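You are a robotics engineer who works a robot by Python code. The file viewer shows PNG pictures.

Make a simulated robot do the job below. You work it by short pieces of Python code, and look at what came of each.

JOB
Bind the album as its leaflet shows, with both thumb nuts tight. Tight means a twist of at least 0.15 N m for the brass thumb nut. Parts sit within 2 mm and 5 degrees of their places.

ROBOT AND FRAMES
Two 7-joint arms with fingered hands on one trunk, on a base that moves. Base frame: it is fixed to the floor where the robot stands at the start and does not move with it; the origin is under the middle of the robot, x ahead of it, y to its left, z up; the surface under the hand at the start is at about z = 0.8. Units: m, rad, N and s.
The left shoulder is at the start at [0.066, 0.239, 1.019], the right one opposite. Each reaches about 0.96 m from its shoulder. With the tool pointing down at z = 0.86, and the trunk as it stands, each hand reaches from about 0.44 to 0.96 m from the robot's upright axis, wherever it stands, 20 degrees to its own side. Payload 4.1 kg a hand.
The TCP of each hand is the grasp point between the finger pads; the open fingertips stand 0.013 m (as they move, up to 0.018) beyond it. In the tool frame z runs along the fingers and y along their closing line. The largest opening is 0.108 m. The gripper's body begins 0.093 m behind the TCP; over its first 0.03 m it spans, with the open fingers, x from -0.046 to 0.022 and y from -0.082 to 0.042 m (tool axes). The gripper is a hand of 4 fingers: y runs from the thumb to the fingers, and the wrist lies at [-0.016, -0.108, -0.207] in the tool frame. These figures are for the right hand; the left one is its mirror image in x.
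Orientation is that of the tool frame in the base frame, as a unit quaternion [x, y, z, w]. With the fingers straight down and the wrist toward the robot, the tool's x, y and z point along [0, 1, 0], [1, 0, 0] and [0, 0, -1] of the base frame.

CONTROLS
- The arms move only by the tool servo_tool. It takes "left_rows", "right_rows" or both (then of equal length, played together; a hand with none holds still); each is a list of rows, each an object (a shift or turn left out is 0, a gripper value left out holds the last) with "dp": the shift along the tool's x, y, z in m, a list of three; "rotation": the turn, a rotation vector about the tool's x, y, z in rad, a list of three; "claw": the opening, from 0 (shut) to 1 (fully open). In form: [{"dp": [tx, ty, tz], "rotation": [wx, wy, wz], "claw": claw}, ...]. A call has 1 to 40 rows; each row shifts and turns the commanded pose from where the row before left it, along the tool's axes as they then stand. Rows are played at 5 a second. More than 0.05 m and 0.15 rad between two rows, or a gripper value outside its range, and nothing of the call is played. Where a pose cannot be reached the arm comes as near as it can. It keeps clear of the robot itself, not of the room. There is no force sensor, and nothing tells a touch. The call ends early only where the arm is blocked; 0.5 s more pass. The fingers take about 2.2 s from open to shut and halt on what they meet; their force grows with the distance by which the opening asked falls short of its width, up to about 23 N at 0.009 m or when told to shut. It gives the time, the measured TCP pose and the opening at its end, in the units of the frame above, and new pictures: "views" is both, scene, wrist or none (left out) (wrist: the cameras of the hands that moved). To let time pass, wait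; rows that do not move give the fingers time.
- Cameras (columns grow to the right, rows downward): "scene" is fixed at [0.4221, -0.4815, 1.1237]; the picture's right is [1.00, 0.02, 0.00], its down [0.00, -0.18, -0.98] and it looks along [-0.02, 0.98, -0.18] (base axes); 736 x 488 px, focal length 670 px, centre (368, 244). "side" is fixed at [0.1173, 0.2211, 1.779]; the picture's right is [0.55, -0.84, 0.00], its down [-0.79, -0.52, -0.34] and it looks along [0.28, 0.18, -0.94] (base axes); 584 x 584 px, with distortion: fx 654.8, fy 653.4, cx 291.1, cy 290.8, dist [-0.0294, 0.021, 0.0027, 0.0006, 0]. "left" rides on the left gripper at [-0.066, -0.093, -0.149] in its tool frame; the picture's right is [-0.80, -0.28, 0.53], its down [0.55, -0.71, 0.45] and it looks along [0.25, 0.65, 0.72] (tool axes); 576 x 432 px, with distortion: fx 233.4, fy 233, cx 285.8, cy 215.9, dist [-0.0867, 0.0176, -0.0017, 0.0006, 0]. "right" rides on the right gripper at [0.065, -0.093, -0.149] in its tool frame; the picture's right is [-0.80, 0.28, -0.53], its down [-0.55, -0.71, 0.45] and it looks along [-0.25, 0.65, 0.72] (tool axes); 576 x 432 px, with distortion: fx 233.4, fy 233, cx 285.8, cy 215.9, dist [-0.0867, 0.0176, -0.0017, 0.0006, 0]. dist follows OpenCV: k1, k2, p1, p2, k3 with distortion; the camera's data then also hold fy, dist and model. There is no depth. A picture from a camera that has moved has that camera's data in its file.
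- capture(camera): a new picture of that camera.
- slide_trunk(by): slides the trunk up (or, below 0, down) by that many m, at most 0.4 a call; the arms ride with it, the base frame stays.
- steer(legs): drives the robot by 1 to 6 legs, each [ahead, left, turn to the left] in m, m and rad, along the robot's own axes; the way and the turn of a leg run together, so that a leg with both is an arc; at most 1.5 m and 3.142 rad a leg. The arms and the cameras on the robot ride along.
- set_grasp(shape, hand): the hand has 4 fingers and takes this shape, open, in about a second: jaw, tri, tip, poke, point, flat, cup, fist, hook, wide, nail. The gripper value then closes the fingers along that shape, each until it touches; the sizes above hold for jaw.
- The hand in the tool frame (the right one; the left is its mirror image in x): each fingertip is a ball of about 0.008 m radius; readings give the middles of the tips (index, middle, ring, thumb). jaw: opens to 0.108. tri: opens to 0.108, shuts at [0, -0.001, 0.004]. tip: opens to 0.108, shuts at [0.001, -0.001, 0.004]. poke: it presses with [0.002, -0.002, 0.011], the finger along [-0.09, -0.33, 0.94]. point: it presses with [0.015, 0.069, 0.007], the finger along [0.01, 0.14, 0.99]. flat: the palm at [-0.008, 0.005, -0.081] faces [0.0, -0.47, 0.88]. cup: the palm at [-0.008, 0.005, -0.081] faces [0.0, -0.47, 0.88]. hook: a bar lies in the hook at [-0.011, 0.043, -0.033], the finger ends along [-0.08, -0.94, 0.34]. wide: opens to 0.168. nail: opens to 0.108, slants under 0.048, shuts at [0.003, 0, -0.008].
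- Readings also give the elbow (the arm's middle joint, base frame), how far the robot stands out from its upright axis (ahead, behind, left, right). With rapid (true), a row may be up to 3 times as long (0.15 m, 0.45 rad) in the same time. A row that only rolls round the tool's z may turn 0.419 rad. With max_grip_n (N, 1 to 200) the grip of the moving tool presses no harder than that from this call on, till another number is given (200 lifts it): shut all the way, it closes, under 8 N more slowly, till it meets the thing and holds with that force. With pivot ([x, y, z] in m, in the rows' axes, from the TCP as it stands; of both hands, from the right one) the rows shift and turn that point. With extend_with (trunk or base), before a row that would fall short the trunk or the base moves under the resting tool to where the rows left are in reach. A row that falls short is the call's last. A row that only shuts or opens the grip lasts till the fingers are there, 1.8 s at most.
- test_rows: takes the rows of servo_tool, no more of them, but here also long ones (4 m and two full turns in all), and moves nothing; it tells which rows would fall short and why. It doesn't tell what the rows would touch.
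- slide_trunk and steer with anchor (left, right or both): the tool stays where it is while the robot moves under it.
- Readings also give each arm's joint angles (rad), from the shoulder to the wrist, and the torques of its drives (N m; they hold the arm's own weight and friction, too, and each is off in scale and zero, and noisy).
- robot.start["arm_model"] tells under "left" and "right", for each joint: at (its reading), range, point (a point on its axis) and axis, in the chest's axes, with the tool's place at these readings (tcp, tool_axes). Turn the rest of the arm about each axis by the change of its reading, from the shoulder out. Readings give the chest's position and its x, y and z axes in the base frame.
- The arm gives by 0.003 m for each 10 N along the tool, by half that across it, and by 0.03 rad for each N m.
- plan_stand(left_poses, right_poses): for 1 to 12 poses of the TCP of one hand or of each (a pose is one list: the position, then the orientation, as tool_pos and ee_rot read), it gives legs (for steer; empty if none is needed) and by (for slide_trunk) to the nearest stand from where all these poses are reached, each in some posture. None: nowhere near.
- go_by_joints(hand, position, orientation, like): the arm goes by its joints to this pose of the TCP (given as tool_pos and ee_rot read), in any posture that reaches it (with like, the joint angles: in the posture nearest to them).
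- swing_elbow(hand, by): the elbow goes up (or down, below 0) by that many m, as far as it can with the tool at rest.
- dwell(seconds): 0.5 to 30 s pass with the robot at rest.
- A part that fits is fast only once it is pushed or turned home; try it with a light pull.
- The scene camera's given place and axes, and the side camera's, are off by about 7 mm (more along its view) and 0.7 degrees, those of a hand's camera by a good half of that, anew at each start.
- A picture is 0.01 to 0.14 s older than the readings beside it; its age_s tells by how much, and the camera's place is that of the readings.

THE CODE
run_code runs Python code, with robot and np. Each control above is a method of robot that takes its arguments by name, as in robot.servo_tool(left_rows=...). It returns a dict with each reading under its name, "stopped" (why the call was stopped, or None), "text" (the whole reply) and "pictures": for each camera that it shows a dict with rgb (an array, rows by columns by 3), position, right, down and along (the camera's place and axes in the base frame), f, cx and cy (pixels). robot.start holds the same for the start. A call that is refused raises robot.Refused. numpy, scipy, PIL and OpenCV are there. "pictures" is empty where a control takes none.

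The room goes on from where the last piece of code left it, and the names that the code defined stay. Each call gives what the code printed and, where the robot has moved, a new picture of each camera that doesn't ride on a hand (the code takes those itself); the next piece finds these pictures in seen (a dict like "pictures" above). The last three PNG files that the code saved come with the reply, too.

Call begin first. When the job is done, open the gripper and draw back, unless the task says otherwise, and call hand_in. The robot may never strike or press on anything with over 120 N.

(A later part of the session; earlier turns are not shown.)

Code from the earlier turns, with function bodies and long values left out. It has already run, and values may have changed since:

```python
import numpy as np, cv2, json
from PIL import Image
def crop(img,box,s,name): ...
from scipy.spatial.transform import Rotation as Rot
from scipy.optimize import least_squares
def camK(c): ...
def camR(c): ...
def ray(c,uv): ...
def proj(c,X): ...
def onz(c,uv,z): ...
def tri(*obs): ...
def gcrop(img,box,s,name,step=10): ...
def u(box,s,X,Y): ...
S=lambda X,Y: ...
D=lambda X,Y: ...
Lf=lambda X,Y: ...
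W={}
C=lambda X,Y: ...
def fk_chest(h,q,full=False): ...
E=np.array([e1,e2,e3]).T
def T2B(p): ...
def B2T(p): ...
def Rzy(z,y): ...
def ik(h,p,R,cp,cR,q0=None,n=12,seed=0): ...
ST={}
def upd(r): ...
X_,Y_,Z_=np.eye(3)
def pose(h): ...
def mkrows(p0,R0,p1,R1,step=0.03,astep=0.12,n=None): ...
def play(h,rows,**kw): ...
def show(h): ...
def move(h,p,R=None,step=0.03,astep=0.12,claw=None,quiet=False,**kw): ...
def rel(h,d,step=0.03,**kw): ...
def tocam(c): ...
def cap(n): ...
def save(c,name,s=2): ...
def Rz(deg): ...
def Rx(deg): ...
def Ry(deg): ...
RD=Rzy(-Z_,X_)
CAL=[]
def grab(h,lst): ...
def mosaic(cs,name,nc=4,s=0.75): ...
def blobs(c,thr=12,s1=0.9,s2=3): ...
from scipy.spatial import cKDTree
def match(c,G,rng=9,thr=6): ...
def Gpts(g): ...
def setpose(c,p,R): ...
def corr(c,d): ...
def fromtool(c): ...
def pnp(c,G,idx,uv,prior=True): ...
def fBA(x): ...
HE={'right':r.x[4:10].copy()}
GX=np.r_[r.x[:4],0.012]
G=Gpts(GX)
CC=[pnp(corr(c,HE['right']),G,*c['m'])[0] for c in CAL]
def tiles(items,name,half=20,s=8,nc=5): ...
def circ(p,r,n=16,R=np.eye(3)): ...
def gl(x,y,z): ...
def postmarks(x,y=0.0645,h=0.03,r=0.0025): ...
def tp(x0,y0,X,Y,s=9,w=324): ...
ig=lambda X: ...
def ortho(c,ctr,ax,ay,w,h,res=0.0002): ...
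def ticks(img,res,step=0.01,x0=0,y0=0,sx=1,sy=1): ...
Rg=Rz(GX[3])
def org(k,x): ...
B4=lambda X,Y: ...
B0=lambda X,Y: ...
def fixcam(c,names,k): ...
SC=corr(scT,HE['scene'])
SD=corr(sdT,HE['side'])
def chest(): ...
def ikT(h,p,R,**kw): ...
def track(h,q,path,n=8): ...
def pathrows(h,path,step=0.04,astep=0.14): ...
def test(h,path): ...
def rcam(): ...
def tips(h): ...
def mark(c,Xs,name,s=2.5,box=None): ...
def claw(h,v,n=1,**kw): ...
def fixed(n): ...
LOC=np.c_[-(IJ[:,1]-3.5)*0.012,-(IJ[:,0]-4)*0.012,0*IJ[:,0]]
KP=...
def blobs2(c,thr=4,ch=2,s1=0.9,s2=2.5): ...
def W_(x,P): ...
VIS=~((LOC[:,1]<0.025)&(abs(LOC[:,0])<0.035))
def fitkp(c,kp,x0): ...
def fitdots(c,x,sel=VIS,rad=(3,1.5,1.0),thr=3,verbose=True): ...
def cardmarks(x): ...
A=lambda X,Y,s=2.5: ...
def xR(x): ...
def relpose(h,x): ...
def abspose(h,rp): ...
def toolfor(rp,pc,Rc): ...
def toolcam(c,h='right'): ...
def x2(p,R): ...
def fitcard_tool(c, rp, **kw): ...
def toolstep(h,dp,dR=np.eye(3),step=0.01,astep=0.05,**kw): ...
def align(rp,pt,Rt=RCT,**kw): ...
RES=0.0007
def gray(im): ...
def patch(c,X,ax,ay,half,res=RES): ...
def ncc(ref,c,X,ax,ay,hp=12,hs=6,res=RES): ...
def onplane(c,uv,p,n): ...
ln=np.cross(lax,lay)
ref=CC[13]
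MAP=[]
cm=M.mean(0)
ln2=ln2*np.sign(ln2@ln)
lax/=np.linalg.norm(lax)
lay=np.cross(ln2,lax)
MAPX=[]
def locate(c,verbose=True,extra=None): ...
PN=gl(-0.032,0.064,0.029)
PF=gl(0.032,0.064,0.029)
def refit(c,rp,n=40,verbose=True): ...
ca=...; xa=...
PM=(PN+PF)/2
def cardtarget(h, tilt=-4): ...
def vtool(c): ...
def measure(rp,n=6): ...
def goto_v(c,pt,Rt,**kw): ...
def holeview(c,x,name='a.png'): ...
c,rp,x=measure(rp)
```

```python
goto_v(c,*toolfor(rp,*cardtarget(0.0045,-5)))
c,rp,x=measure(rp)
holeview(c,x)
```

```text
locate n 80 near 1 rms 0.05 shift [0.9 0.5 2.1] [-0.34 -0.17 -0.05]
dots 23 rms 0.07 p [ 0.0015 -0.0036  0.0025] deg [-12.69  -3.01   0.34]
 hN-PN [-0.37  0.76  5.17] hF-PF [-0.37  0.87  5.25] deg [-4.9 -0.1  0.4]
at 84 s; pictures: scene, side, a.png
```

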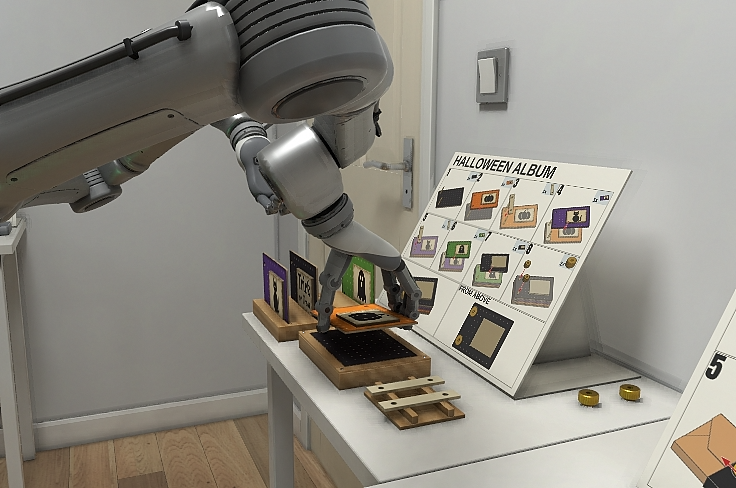

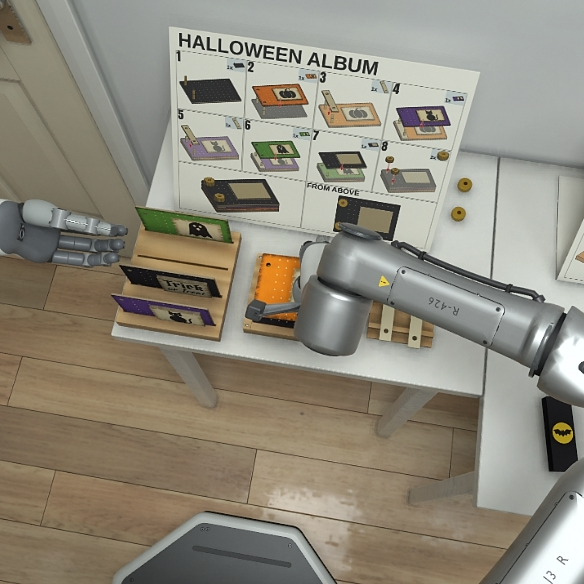

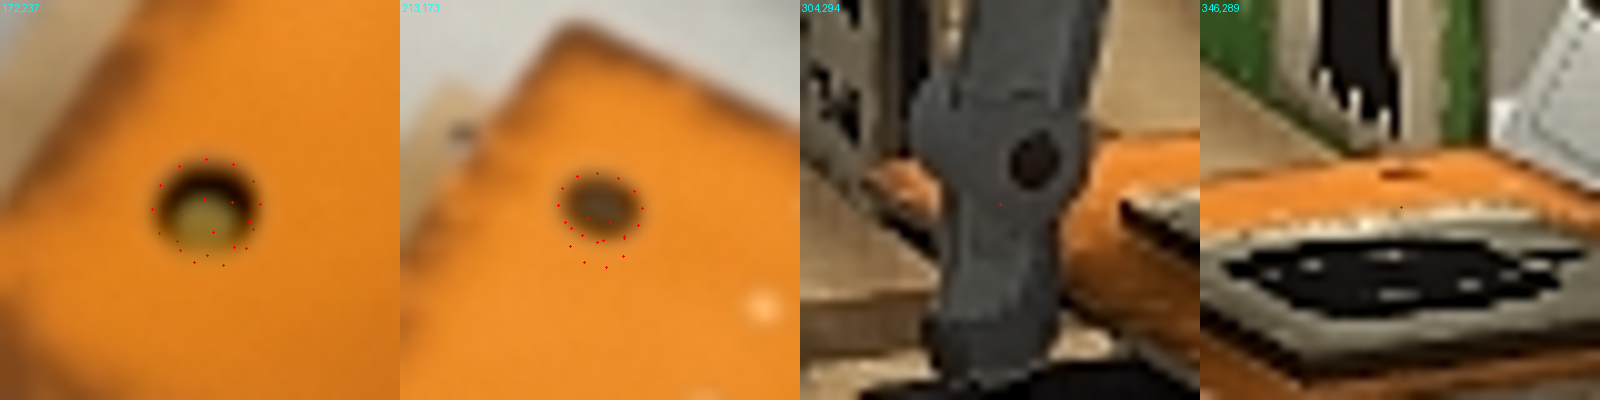

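```python
def shift_v(c,d,**kw):
    p,R=vtool(c);return toolstep('right',R.T@np.array(d),**kw)
shift_v(c,[0.0004,-0.0007,-0.002])
c,rp,x=measure(rp);holeview(c,x,'a.png')
e=W_(x,[0,0.064,0])[0]-PM
if np.linalg.norm(e[:2])<0.0007:
    shift_v(c,[-e[0]*.7,-e[1]*.7,-0.005],step=0.0015)
    c,rp,x=measure(rp);holeview(c,x,'b.png')
```

```text
locate n 76 near 1 rms 0.05 shift [-0.2  1.6  2.1] [-0.39 -0.14  0.03]
dots 23 rms 0.07 p [ 0.0014 -0.0036  0.0026] deg [-12.31  -2.92   0.31]
 hN-PN [ 0.   -0.03  3.68] hF-PF [ 0.   -0.03  3.6 ] deg [-4.5  0.1  0.3]
locate n 71 near 1 rms 0.05 shift [0.2 0.7 1.2] [-0.27 -0.11  0.08]
dots 23 rms 0.06 p [ 0.001  -0.0032  0.0018] deg [-17.28  -2.08   0.59]
 hN-PN [-1.   -0.21 -7.33] hF-PF [-1.02  0.16 -8.34] deg [-9.4  0.9  0.7]
at 86 s; pictures: scene, side, a.png, b.png
```

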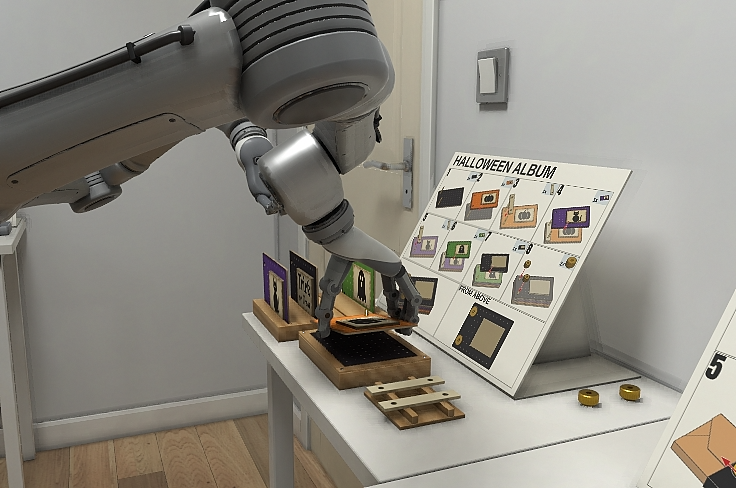

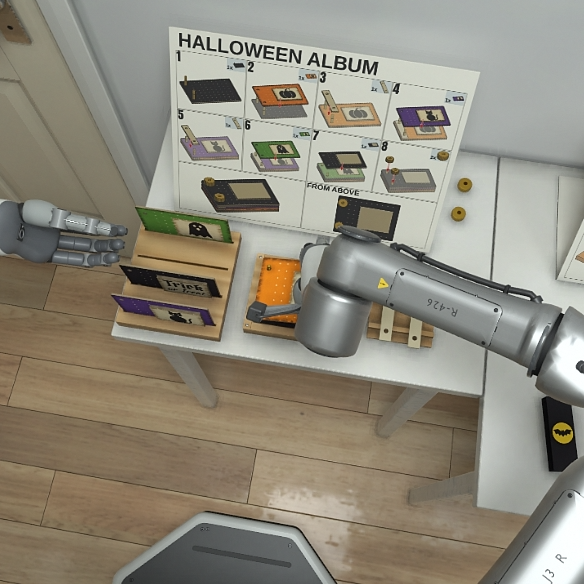

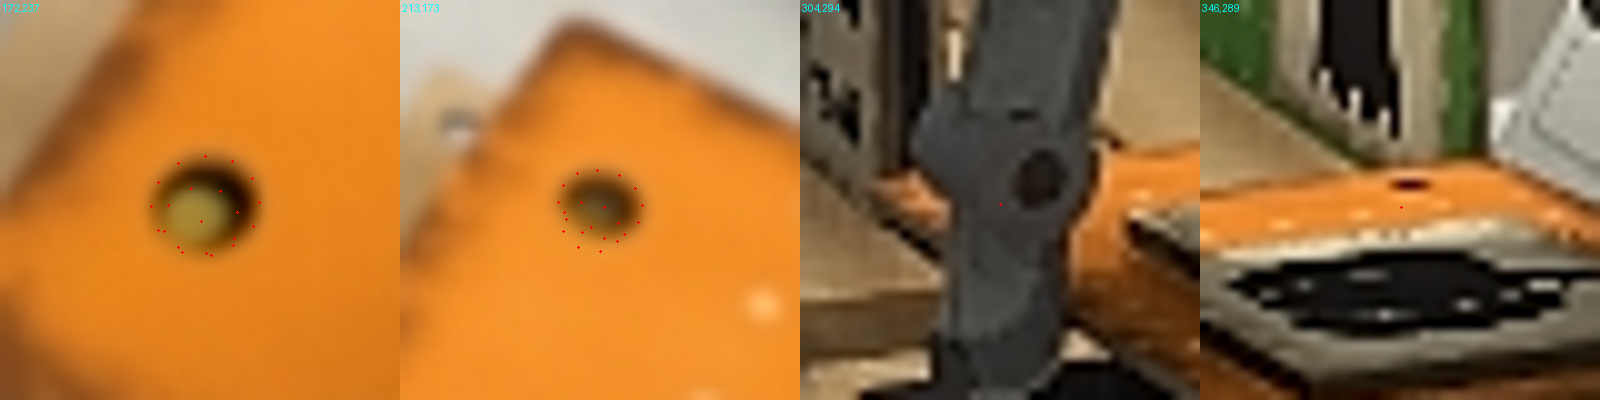

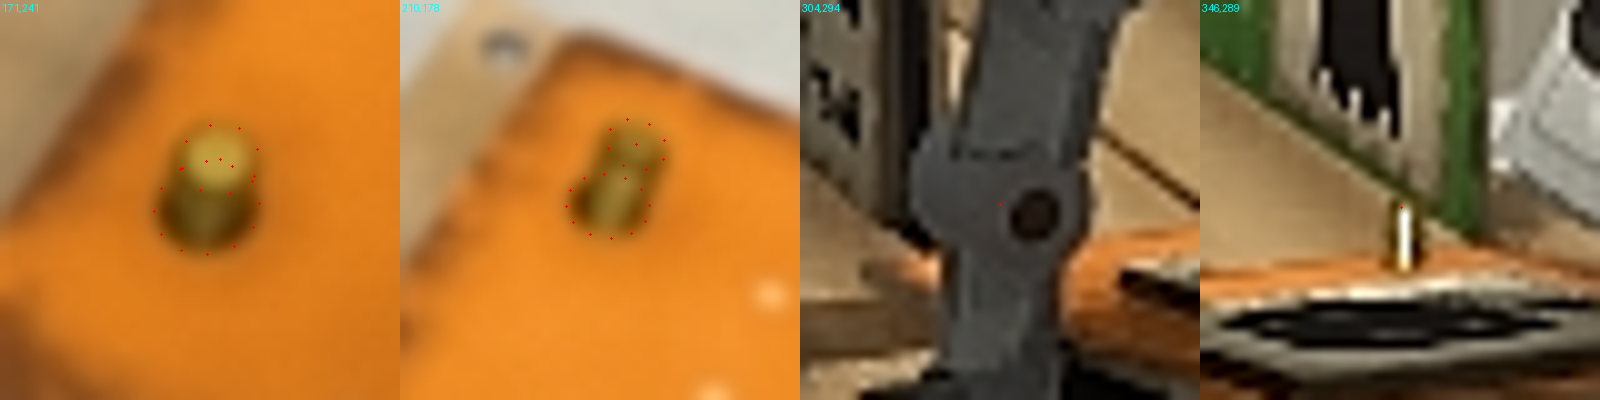

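```python
def vtips(c):
    p,R=vtool(c);return np.array(ST['right_fingertips'])@R.T+p
print(vtips(c))
dz=vtips(c)[:,2].min()-0.008-0.8235-0.002;print(dz)
shift_v(c,[0.0005,0,-dz],step=0.003)
c,rp,x=measure(rp)
claw('right',1.0);claw('right',1.0,2)
c=locate(rcam());mark(c,G,'a.png',4,(40,120,340,400))
rel('right',[0,0,0.06],step=0.015)
c=locate(rcam());x=fitdots(c,x2(GX[:3]+[0,0,0.002],Rg));mark(c,cardmarks(x),'b.png',4,(40,120,340,400))
print(GX)
```

```text
[[0.5799 0.2006 0.8477]
 [0.5732 0.1821 0.8458]
 [0.5744 0.1641 0.8463]
 [0.4647 0.1853 0.854 ]]
0.012252814039319328
locate n 63 near 2 rms 0.05 shift [0.3 0.2 1.4] [-0.15 -0.15  0.09]
dots 23 rms 0.11 p [ 0.0013 -0.003   0.002 ] deg [-16.78  -1.89   0.48]
 hN-PN [ -0.29  -0.44 -18.05] hF-PF [ -0.3    0.   -18.84] deg [-8.9  0.6  0.8]
locate n 62 near 3 rms 0.06 shift [ 1.  -0.2  0.4] [ 0.08 -0.15  0.09]
locate n 111 near 2 rms 0.03 shift [0.2 0.1 1. ] [ 0.08 -0.03  0.05]
dots 26 rms 0.07 p [0.5211 0.1862 0.8258] deg [ 0.3  -0.08  0.35]
[0.5218 0.1867 0.823  0.3325 0.012 ]
at 91 s; pictures: scene, side, a.png, b.png
```

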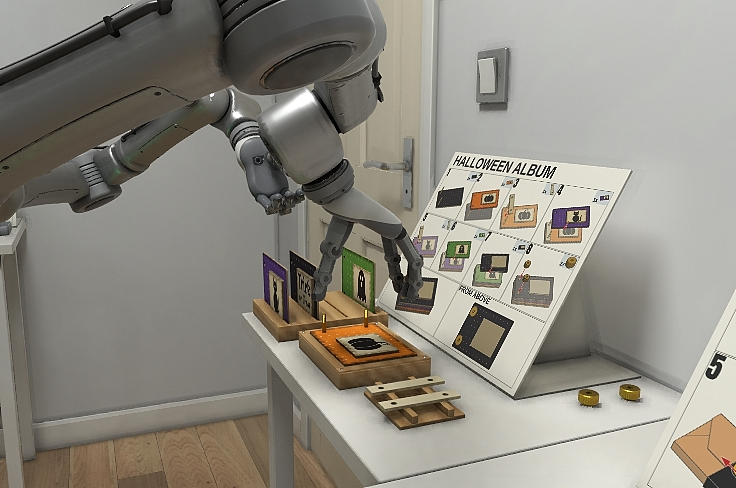

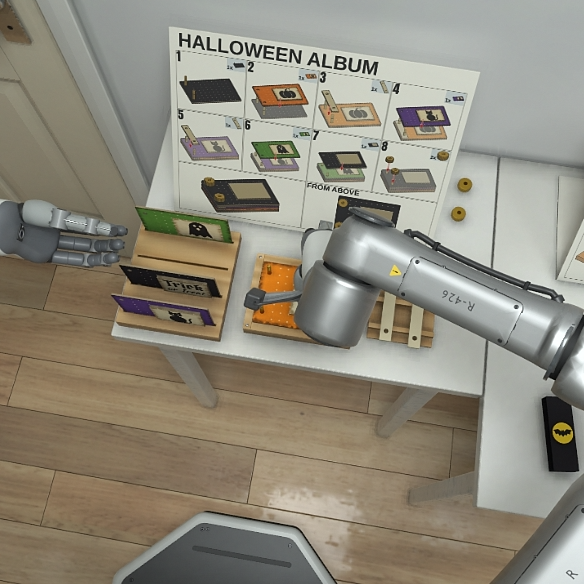

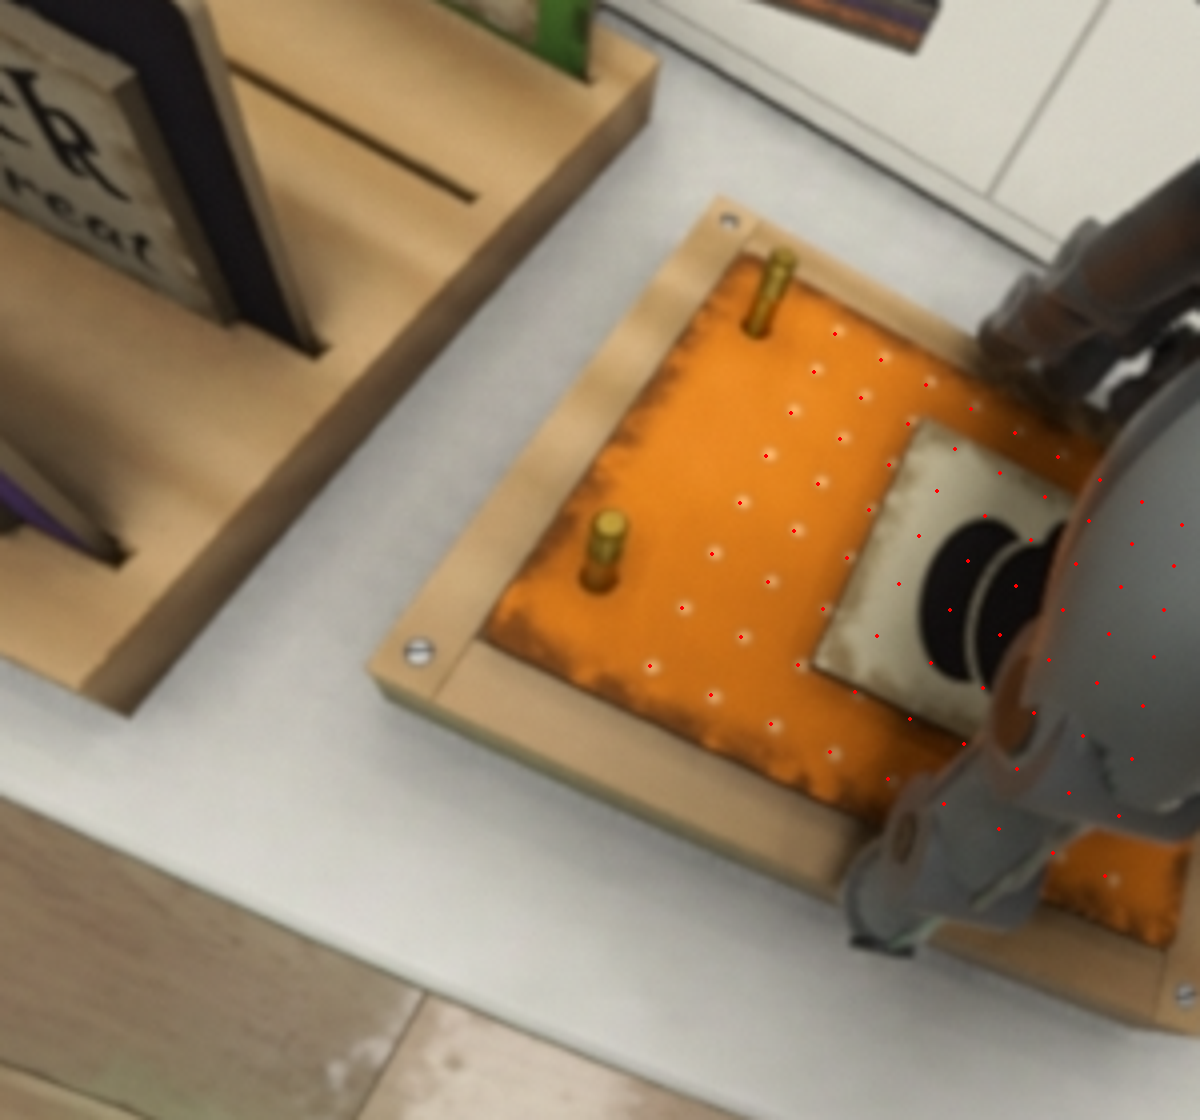

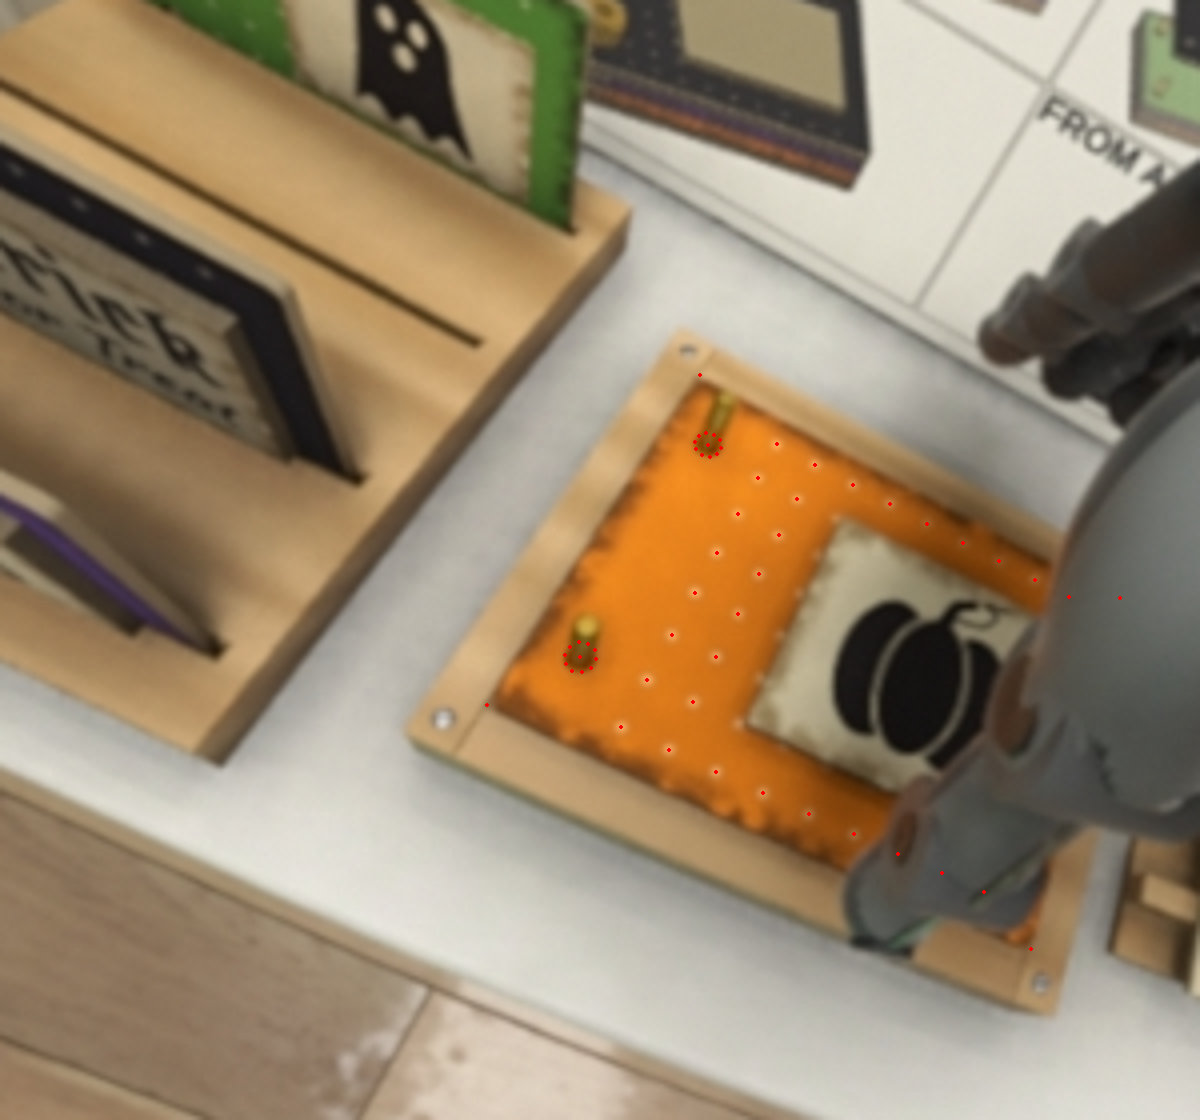

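```python
move('right',[0.52,0.12,0.95],RD);show('right')
r=upd(robot.set_grasp(shape='tri',hand='right'));print(ST['right_fingertips'],ST['right_opening'])
claw('right',0.27);claw('right',0.27,2);print(ST['right_fingertips'],ST['right_opening'])
R90=Rz(90)@RD
test('right',[([0.52,0.06,0.93],R90),([0.524,0.06,0.82],R90),([0.524,0.06,0.9],R90),([0.522,0.25,0.9],R90),([0.522,0.25,0.835],R90)])
for p in([0.524,0.06,0.82],[0.522,0.25,0.835]):
    for mg,q,el in ikT('right',p,R90,n=8):print(p,round(mg,2),q.round(2),B2T(el).round(2))
c=rcam();save(c,'a.png')
```

```text
right at [0.5225 0.1201 0.9513] err mm [2.5 0.1 1.3] deg [ 0.38  0.25 -0.33]
right p [0.5225 0.1201 0.9513] y [ 1.    -0.006 -0.004] z [-0.004  0.007 -1.   ] open 0.104 q [1.958, 1.119, -1.627, 1.878, -1.719, 1.175, -1.89]
[[0.0087, 0.0575, 0.0048], [-0.0104, 0.0619, 0.0034], [-0.0271, -0.0081, -0.0568], [-0.0066, -0.0613, 0.0021]] 0.104
[[0.0093, 0.022, 0.0031], [-0.009, 0.0225, 0.0041], [-0.027, -0.0079, -0.0594], [-0.001, -0.0233, 0.0034]] 0.0287
right hand would fall short: row 2, 3, 4, 5, 6 (row 2: joint 7 at its end (1 is at the shoulder); short by 0.033 m and 0.838 rad; another posture of the arm reaches the last pose; with extend_with the robot looks for a place from which the rows are in reach)
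right fingertips at the last pose, as now bent (base frame): [[0.356, 0.457, 0.83], [0.372, 0.464, 0.83], [0.401, 0.444, 0.894], [0.383, 0.42, 0.831]]
[0.524, 0.06, 0.82] 0.98 [ 1.35  1.16 -1.44  1.51 -0.86  1.03  1.95] [ 0.28 -0.26  1.06]
[0.524, 0.06, 0.82] 0.65 [ 1.1   1.11 -0.89  1.87  1.91 -1.2  -0.65] [ 0.28 -0.27  1.  ]
[0.524, 0.06, 0.82] 0.18 [ 2.03 -0.13  2.39  1.45 -1.45 -1.75 -2.39] [0.34 0.19 1.14]
[0.524, 0.06, 0.82] 0.05 [ 2.1  -0.09  2.51  1.87  1.58  1.68  0.35] [0.34 0.19 1.17]
[0.524, 0.06, 0.82] 0.0 [ 2.18  0.8  -2.57  1.6  -2.85 -0.76 -1.8 ] [ 0.31 -0.09  1.27]
[0.522, 0.25, 0.835] 0.78 [ 1.62  0.83 -1.65  1.48 -0.82  0.8   2.22] [ 0.36 -0.14  1.1 ]
[0.522, 0.25, 0.835] 0.67 [ 1.32  0.78 -1.06  1.84  1.71 -1.09 -0.29] [ 0.36 -0.15  1.01]
[0.522, 0.25, 0.835] 0.56 [ 1.07  0.58 -0.68  1.83  1.48 -1.45 -0.29] [ 0.35 -0.11  0.9 ]
[0.522, 0.25, 0.835] 0.09 [ 2.27  0.45 -2.48  1.52 -2.62 -0.66 -1.67] [0.32 0.05 1.28]
at 96 s; pictures: scene, side, a.png
```

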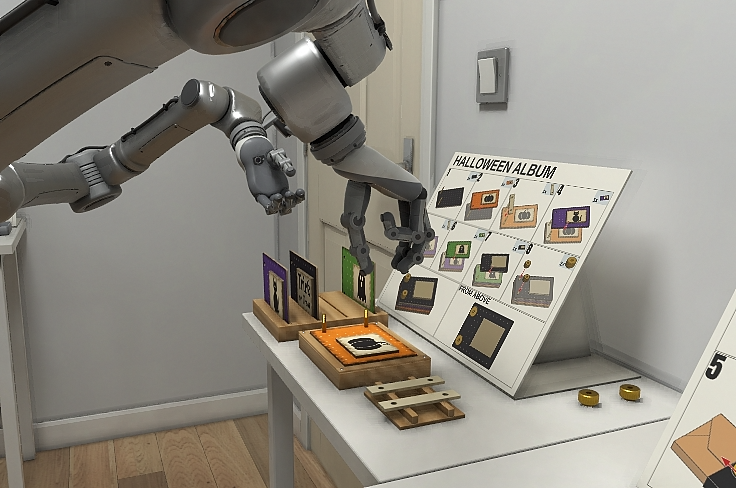

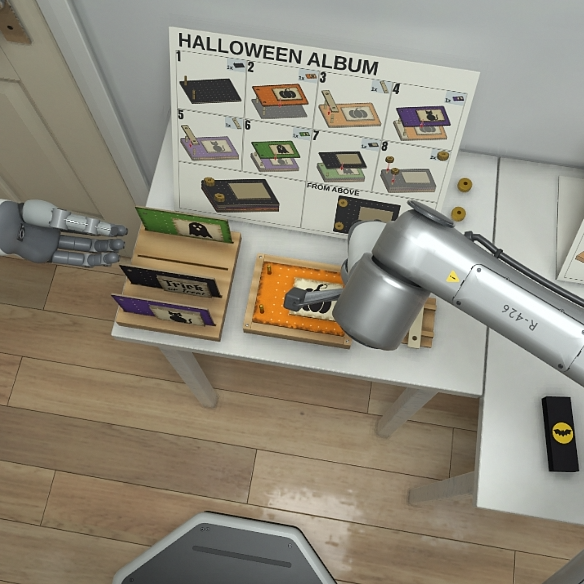

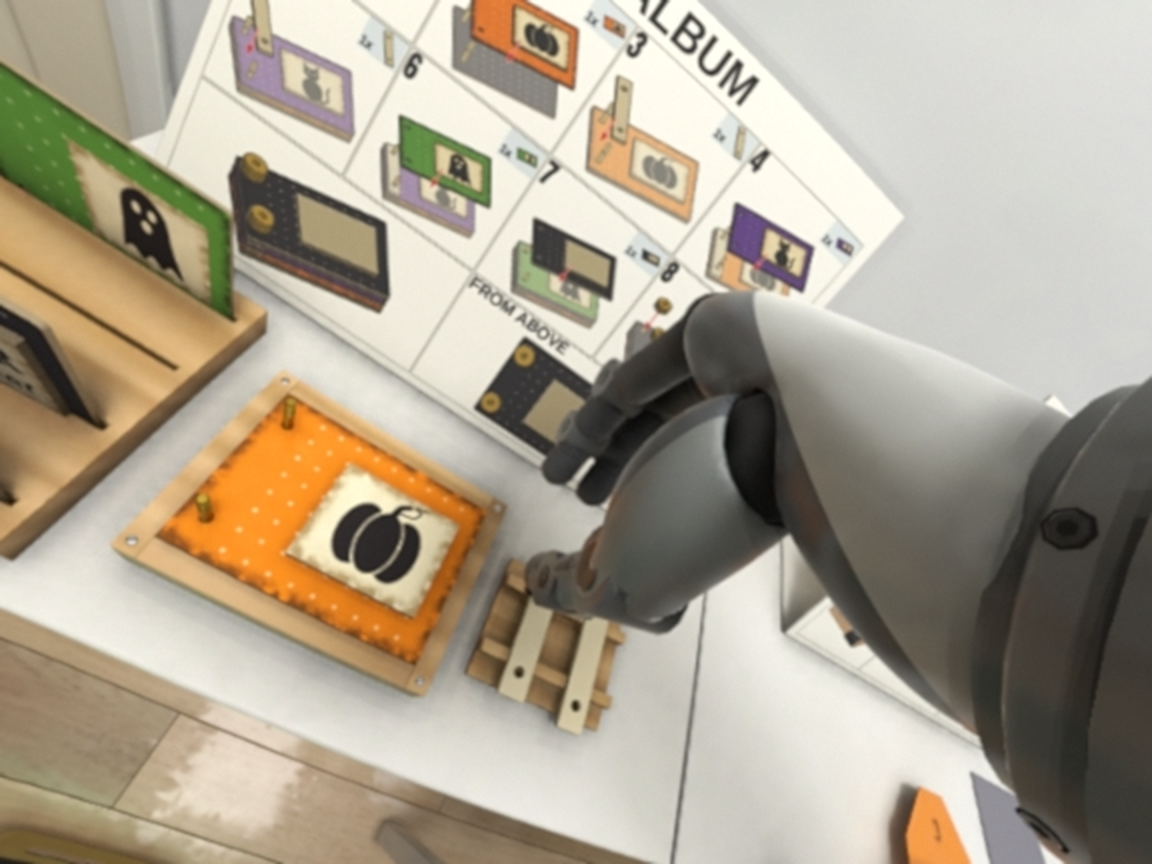

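```python
move('right',[0.42,0.02,1.12],Rz(20)@RD)
Rt=Rz(45)@RD;pt=[0.43,0.02,1.12]
sol=ikT('right',pt,Rt,q0=[1.3,1.0,-1.06,1.9,1.8,-1.2,0.3],n=4)
for s in sol:print(round(s[0],2),s[1].round(2),B2T(s[2]))
like=[s[1] for s in sol if s[1][5]<0 and s[1][4]>0][0]
def byj(h,p,R,like):
    r=upd(robot.go_by_joints(hand=h,position=T2B(p).tolist(),orientation=Rot.from_matrix(E@R).as_quat().tolist(),like=[float(a) for a in like]));show(h);return r
r=byj('right',pt,Rt,like)
test('right',[([0.52,0.06,0.93],R90),([0.524,0.06,0.82],R90),([0.524,0.06,0.9],R90),([0.522,0.25,0.9],R90),([0.522,0.25,0.835],R90),([0.522,0.19,0.9],RD),([0.49,0.22,1.0],RD),([0.49,0.19,1.1],RD)])
```

```text
right at [0.417  0.0184 1.1199] err mm [-3.  -1.6 -0.1] deg [-0.17 -0.32  0.2 ]
0.38 [ 1.74  1.54 -0.96  2.13  2.02 -1.29  0.36] [ 0.1613 -0.3073  1.1887]
0.26 [-0.56  2.3   1.17  1.97  2.28 -1.03  0.12] [ 0.0925 -0.2662  1.2652]
0.15 [-0.32  2.41  0.55  1.72 -0.49  0.94  2.68] [ 0.0786 -0.2396  1.2978]
right p [0.4315 0.0208 1.1193] y [ 0.707  0.707 -0.   ] z [-0.002  0.001 -1.   ] open 0.0288 q [1.721, 1.541, -0.925, 2.133, 2.028, -1.304, 0.358]
every row is in reach
right fingertips at the last pose, as now bent (base frame): [[0.386, 0.389, 1.097], [0.393, 0.372, 1.097], [0.373, 0.344, 1.161], [0.349, 0.361, 1.098]]
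at 103 s; pictures: scene, side
```

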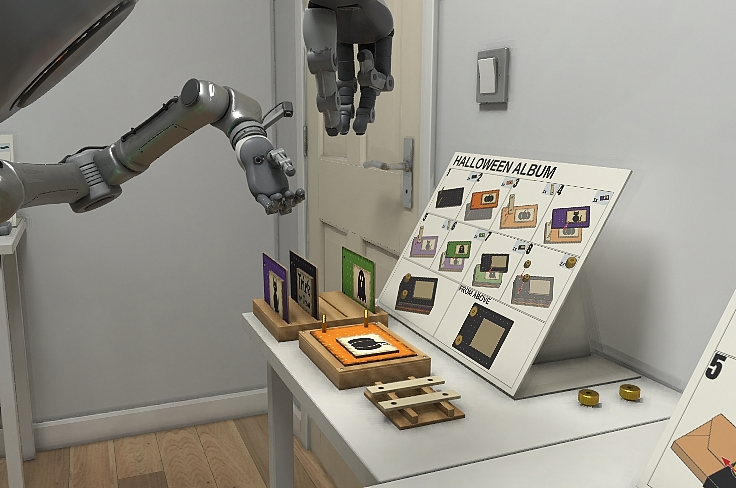

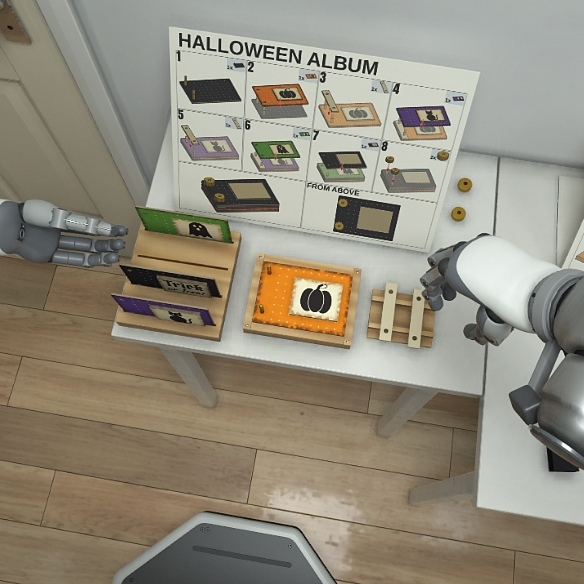

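```python
move('right',[0.525,-0.03,0.90],RD);show('right')
cA=locate(rcam())
move('right',[0.57,0.04,0.90],R90);show('right')
cB=locate(rcam())
ims=[ticks(ortho(c,[0.52,0.04,0.8165],-Y_,-X_,0.13,0.13,0.00016),0.00016,x0=0.04,y0=0.52,sx=-1,sy=-1) for c in(cA,cB)]
Image.fromarray(np.hstack(ims)).save('a.png');mosaic([cA,cB],'b.png',2,1.5)
for nm,a,b in [('s1N',S(846,887),C(1001,492)),('s1F',S(1141,839),C(1018,355)),('s2N',S(922,978),C(1101,518)),('s2F',S(1231,926),C(1116,380))]:
    print(nm,tri((SC,a),(SD,b)))
```

```text
right at [ 0.5262 -0.0321  0.9015] err mm [ 1.2 -2.1  1.5] deg [ 0.29  0.19 -0.08]
right p [ 0.5262 -0.0321  0.9015] y [ 1.    -0.001 -0.003] z [-0.003  0.005 -1.   ] open 0.0288 q [1.325, 1.449, -1.218, 2.293, 1.087, -1.222, 1.283]
locate n 13 near 0 rms 0.09 shift [ 0.5 -1.5  0.9] [ 0.03 -0.09  0.26]
right at [0.5683 0.042  0.8994] err mm [-1.7  2.  -0.6] deg [-0.66 -0.33 -0.1 ]
right p [0.5683 0.042  0.8994] y [ 0.002  1.    -0.011] z [ 0.006 -0.011 -1.   ] open 0.0288 q [1.365, 1.136, -1.037, 1.667, 2.103, -1.264, -0.766]
locate n 36 near 0 rms 0.06 shift [ 0.5  0.8 -0.4] [-0.   -0.12  0.  ]
s1N (array([0.4936, 0.0602, 0.817 ]), [0.0003, 0.0003])
s1F (array([0.5576, 0.0604, 0.8171]), [0.0002, 0.0002])
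s2N (array([0.4892, 0.0162, 0.8173]), [0.0002, 0.0002])
s2F (array([0.5533, 0.0163, 0.8171]), [0.0002, 0.0002])
at 109 s; pictures: scene, side, a.png, b.png
```

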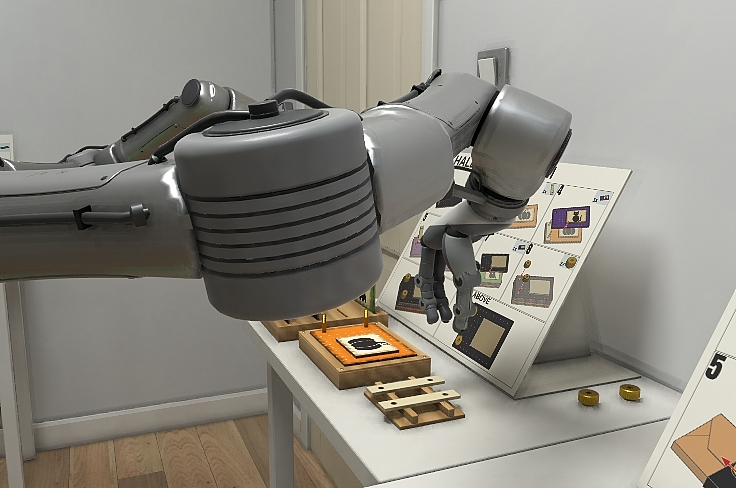

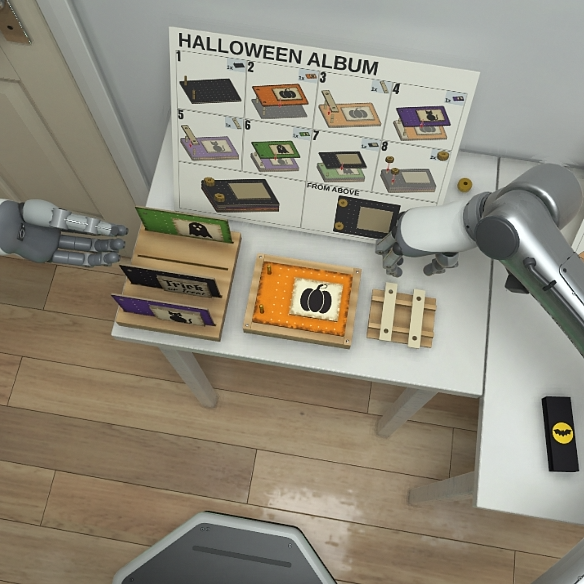

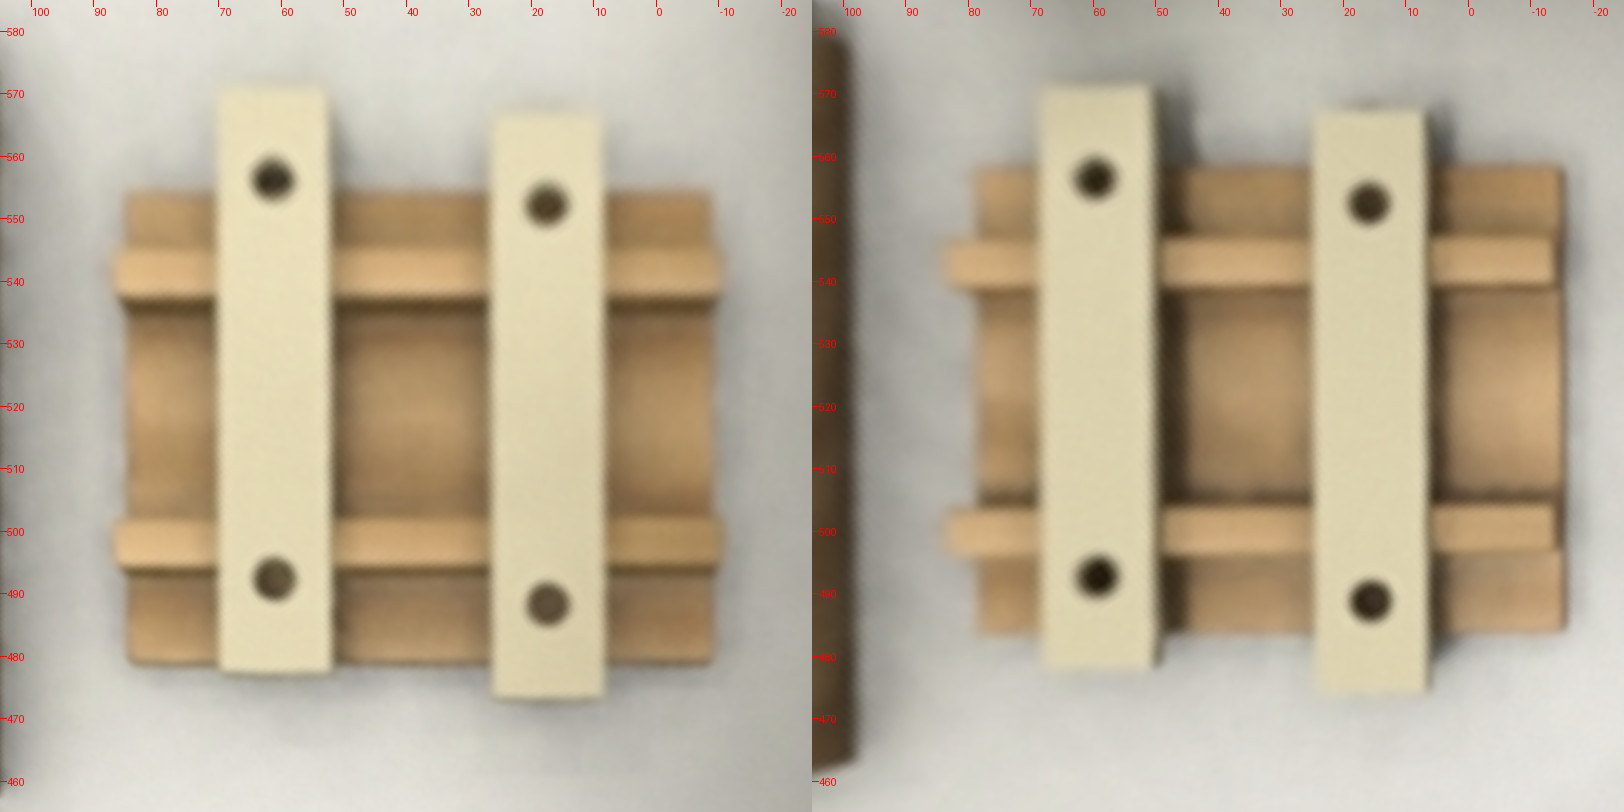

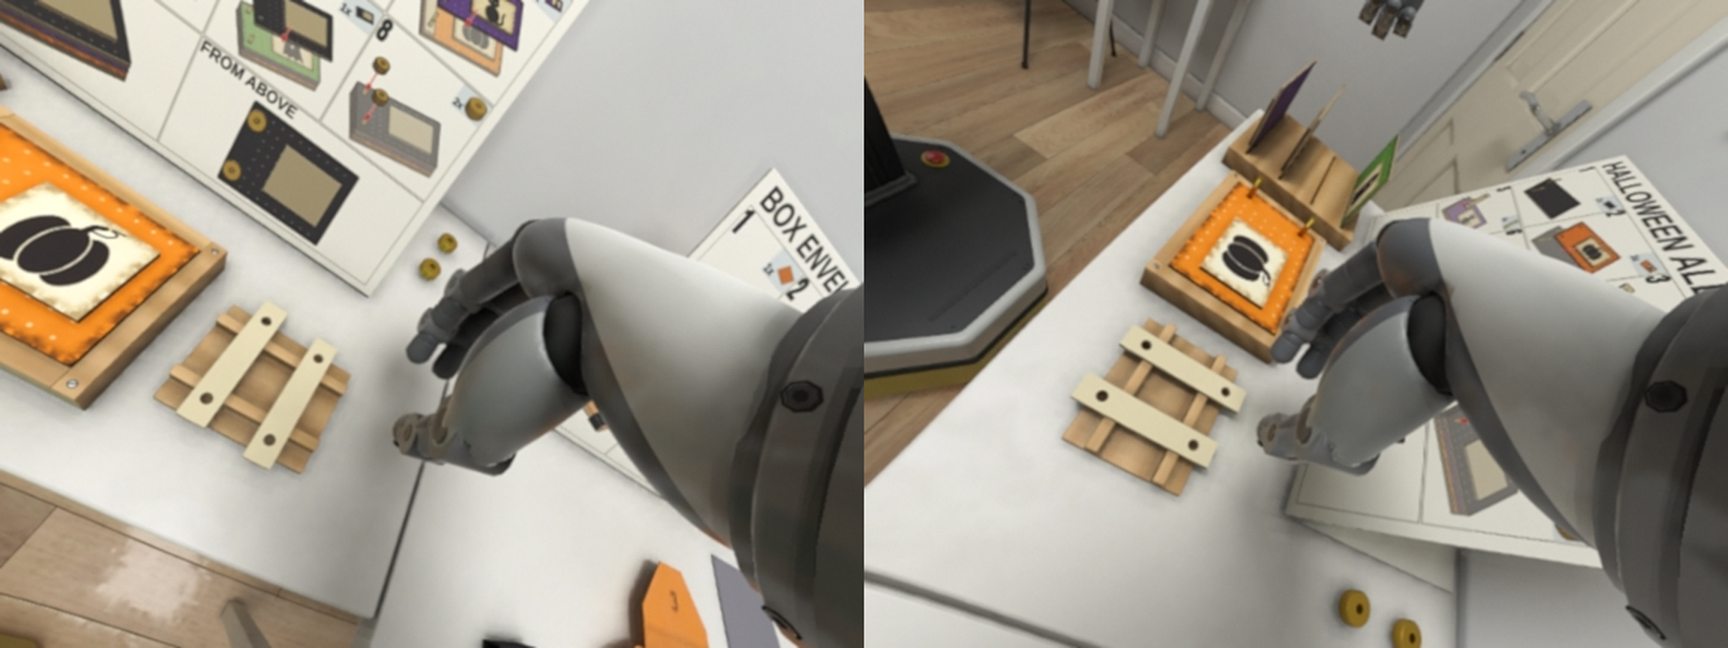

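```python
upd(robot.swing_elbow(hand='right',by=0.1));show('right');print(B2T(ST['right_elbow']))
for k,(a,b) in {'s1N':((274,579),(1098-812,576)),'s1F':((272,179),(1095-812,178)),'s2N':((547,604),(1371-812,600)),'s2F':((546,204),(1369-812,202))}.items():
    f=lambda q:np.array([0.52-(q[1]-406)*0.00016,0.04-(q[0]-406)*0.00016,0.8165])
    W[k],e=tri((cA,proj(cA,f(a))[0]),(cB,proj(cB,f(b))[0]));print(k,W[k],e)
R90=Rz(90.3)@RD
move('right',[0.5212,0.0605,0.86],R90,step=0.02)
c=locate(rcam());print(vtool(c)[0],pose('right')[0])
goto_v(c,np.array([0.5212,0.0605,0.832]),R90)
c=locate(rcam());print(vtool(c)[0],pose('right')[0],vtips(c))
mark(c,np.vstack([vtips(c),W['s1N'],W['s1F']]),'a.png',5,(170,150,400,380))
s=fixed('scene');mark(s,vtips(c),'b.png',8,(350,330,480,440))
s=fixed('side');mark(s,vtips(c),'c.png',8,(350,260,470,360))
```

```text
right p [0.5679 0.043  0.898 ] y [ 0.004  1.    -0.011] z [ 0.002 -0.011 -1.   ] open 0.0288 q [1.78, 1.166, -1.655, 1.618, 2.454, -1.03, -1.0]
[ 0.2828 -0.2242  1.1774]
s1N [0.4929 0.0613 0.8128] [0.0004, 0.0004]
s1F [0.5576 0.0616 0.8134] [0.0005, 0.0005]
s2N [0.489  0.017  0.8125] [0.0004, 0.0004]
s2F [0.5537 0.0172 0.8131] [0.0004, 0.0004]
right at [0.5203 0.0591 0.8615] err mm [-0.9 -1.4  1.5] deg [ 0.31 -0.18 -0.06]
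locate n 29 near 0 rms 0.05 shift [0.4 0.4 0.2] [-0.07  0.07  0.04]
[0.5206 0.0586 0.8602] [0.5203 0.0591 0.8615]
locate n 32 near 0 rms 0.06 shift [ 0.8  0.4 -0.2] [-0.04 -0.17  0.09]
[0.521  0.0604 0.8326] [0.5214 0.0611 0.8328] [[0.5114 0.0822 0.8295]
 [0.5296 0.083  0.8283]
 [0.5485 0.0531 0.8918]
 [0.5223 0.0371 0.8293]]
at 113 s; pictures: scene, side, a.png, b.png, c.png
```

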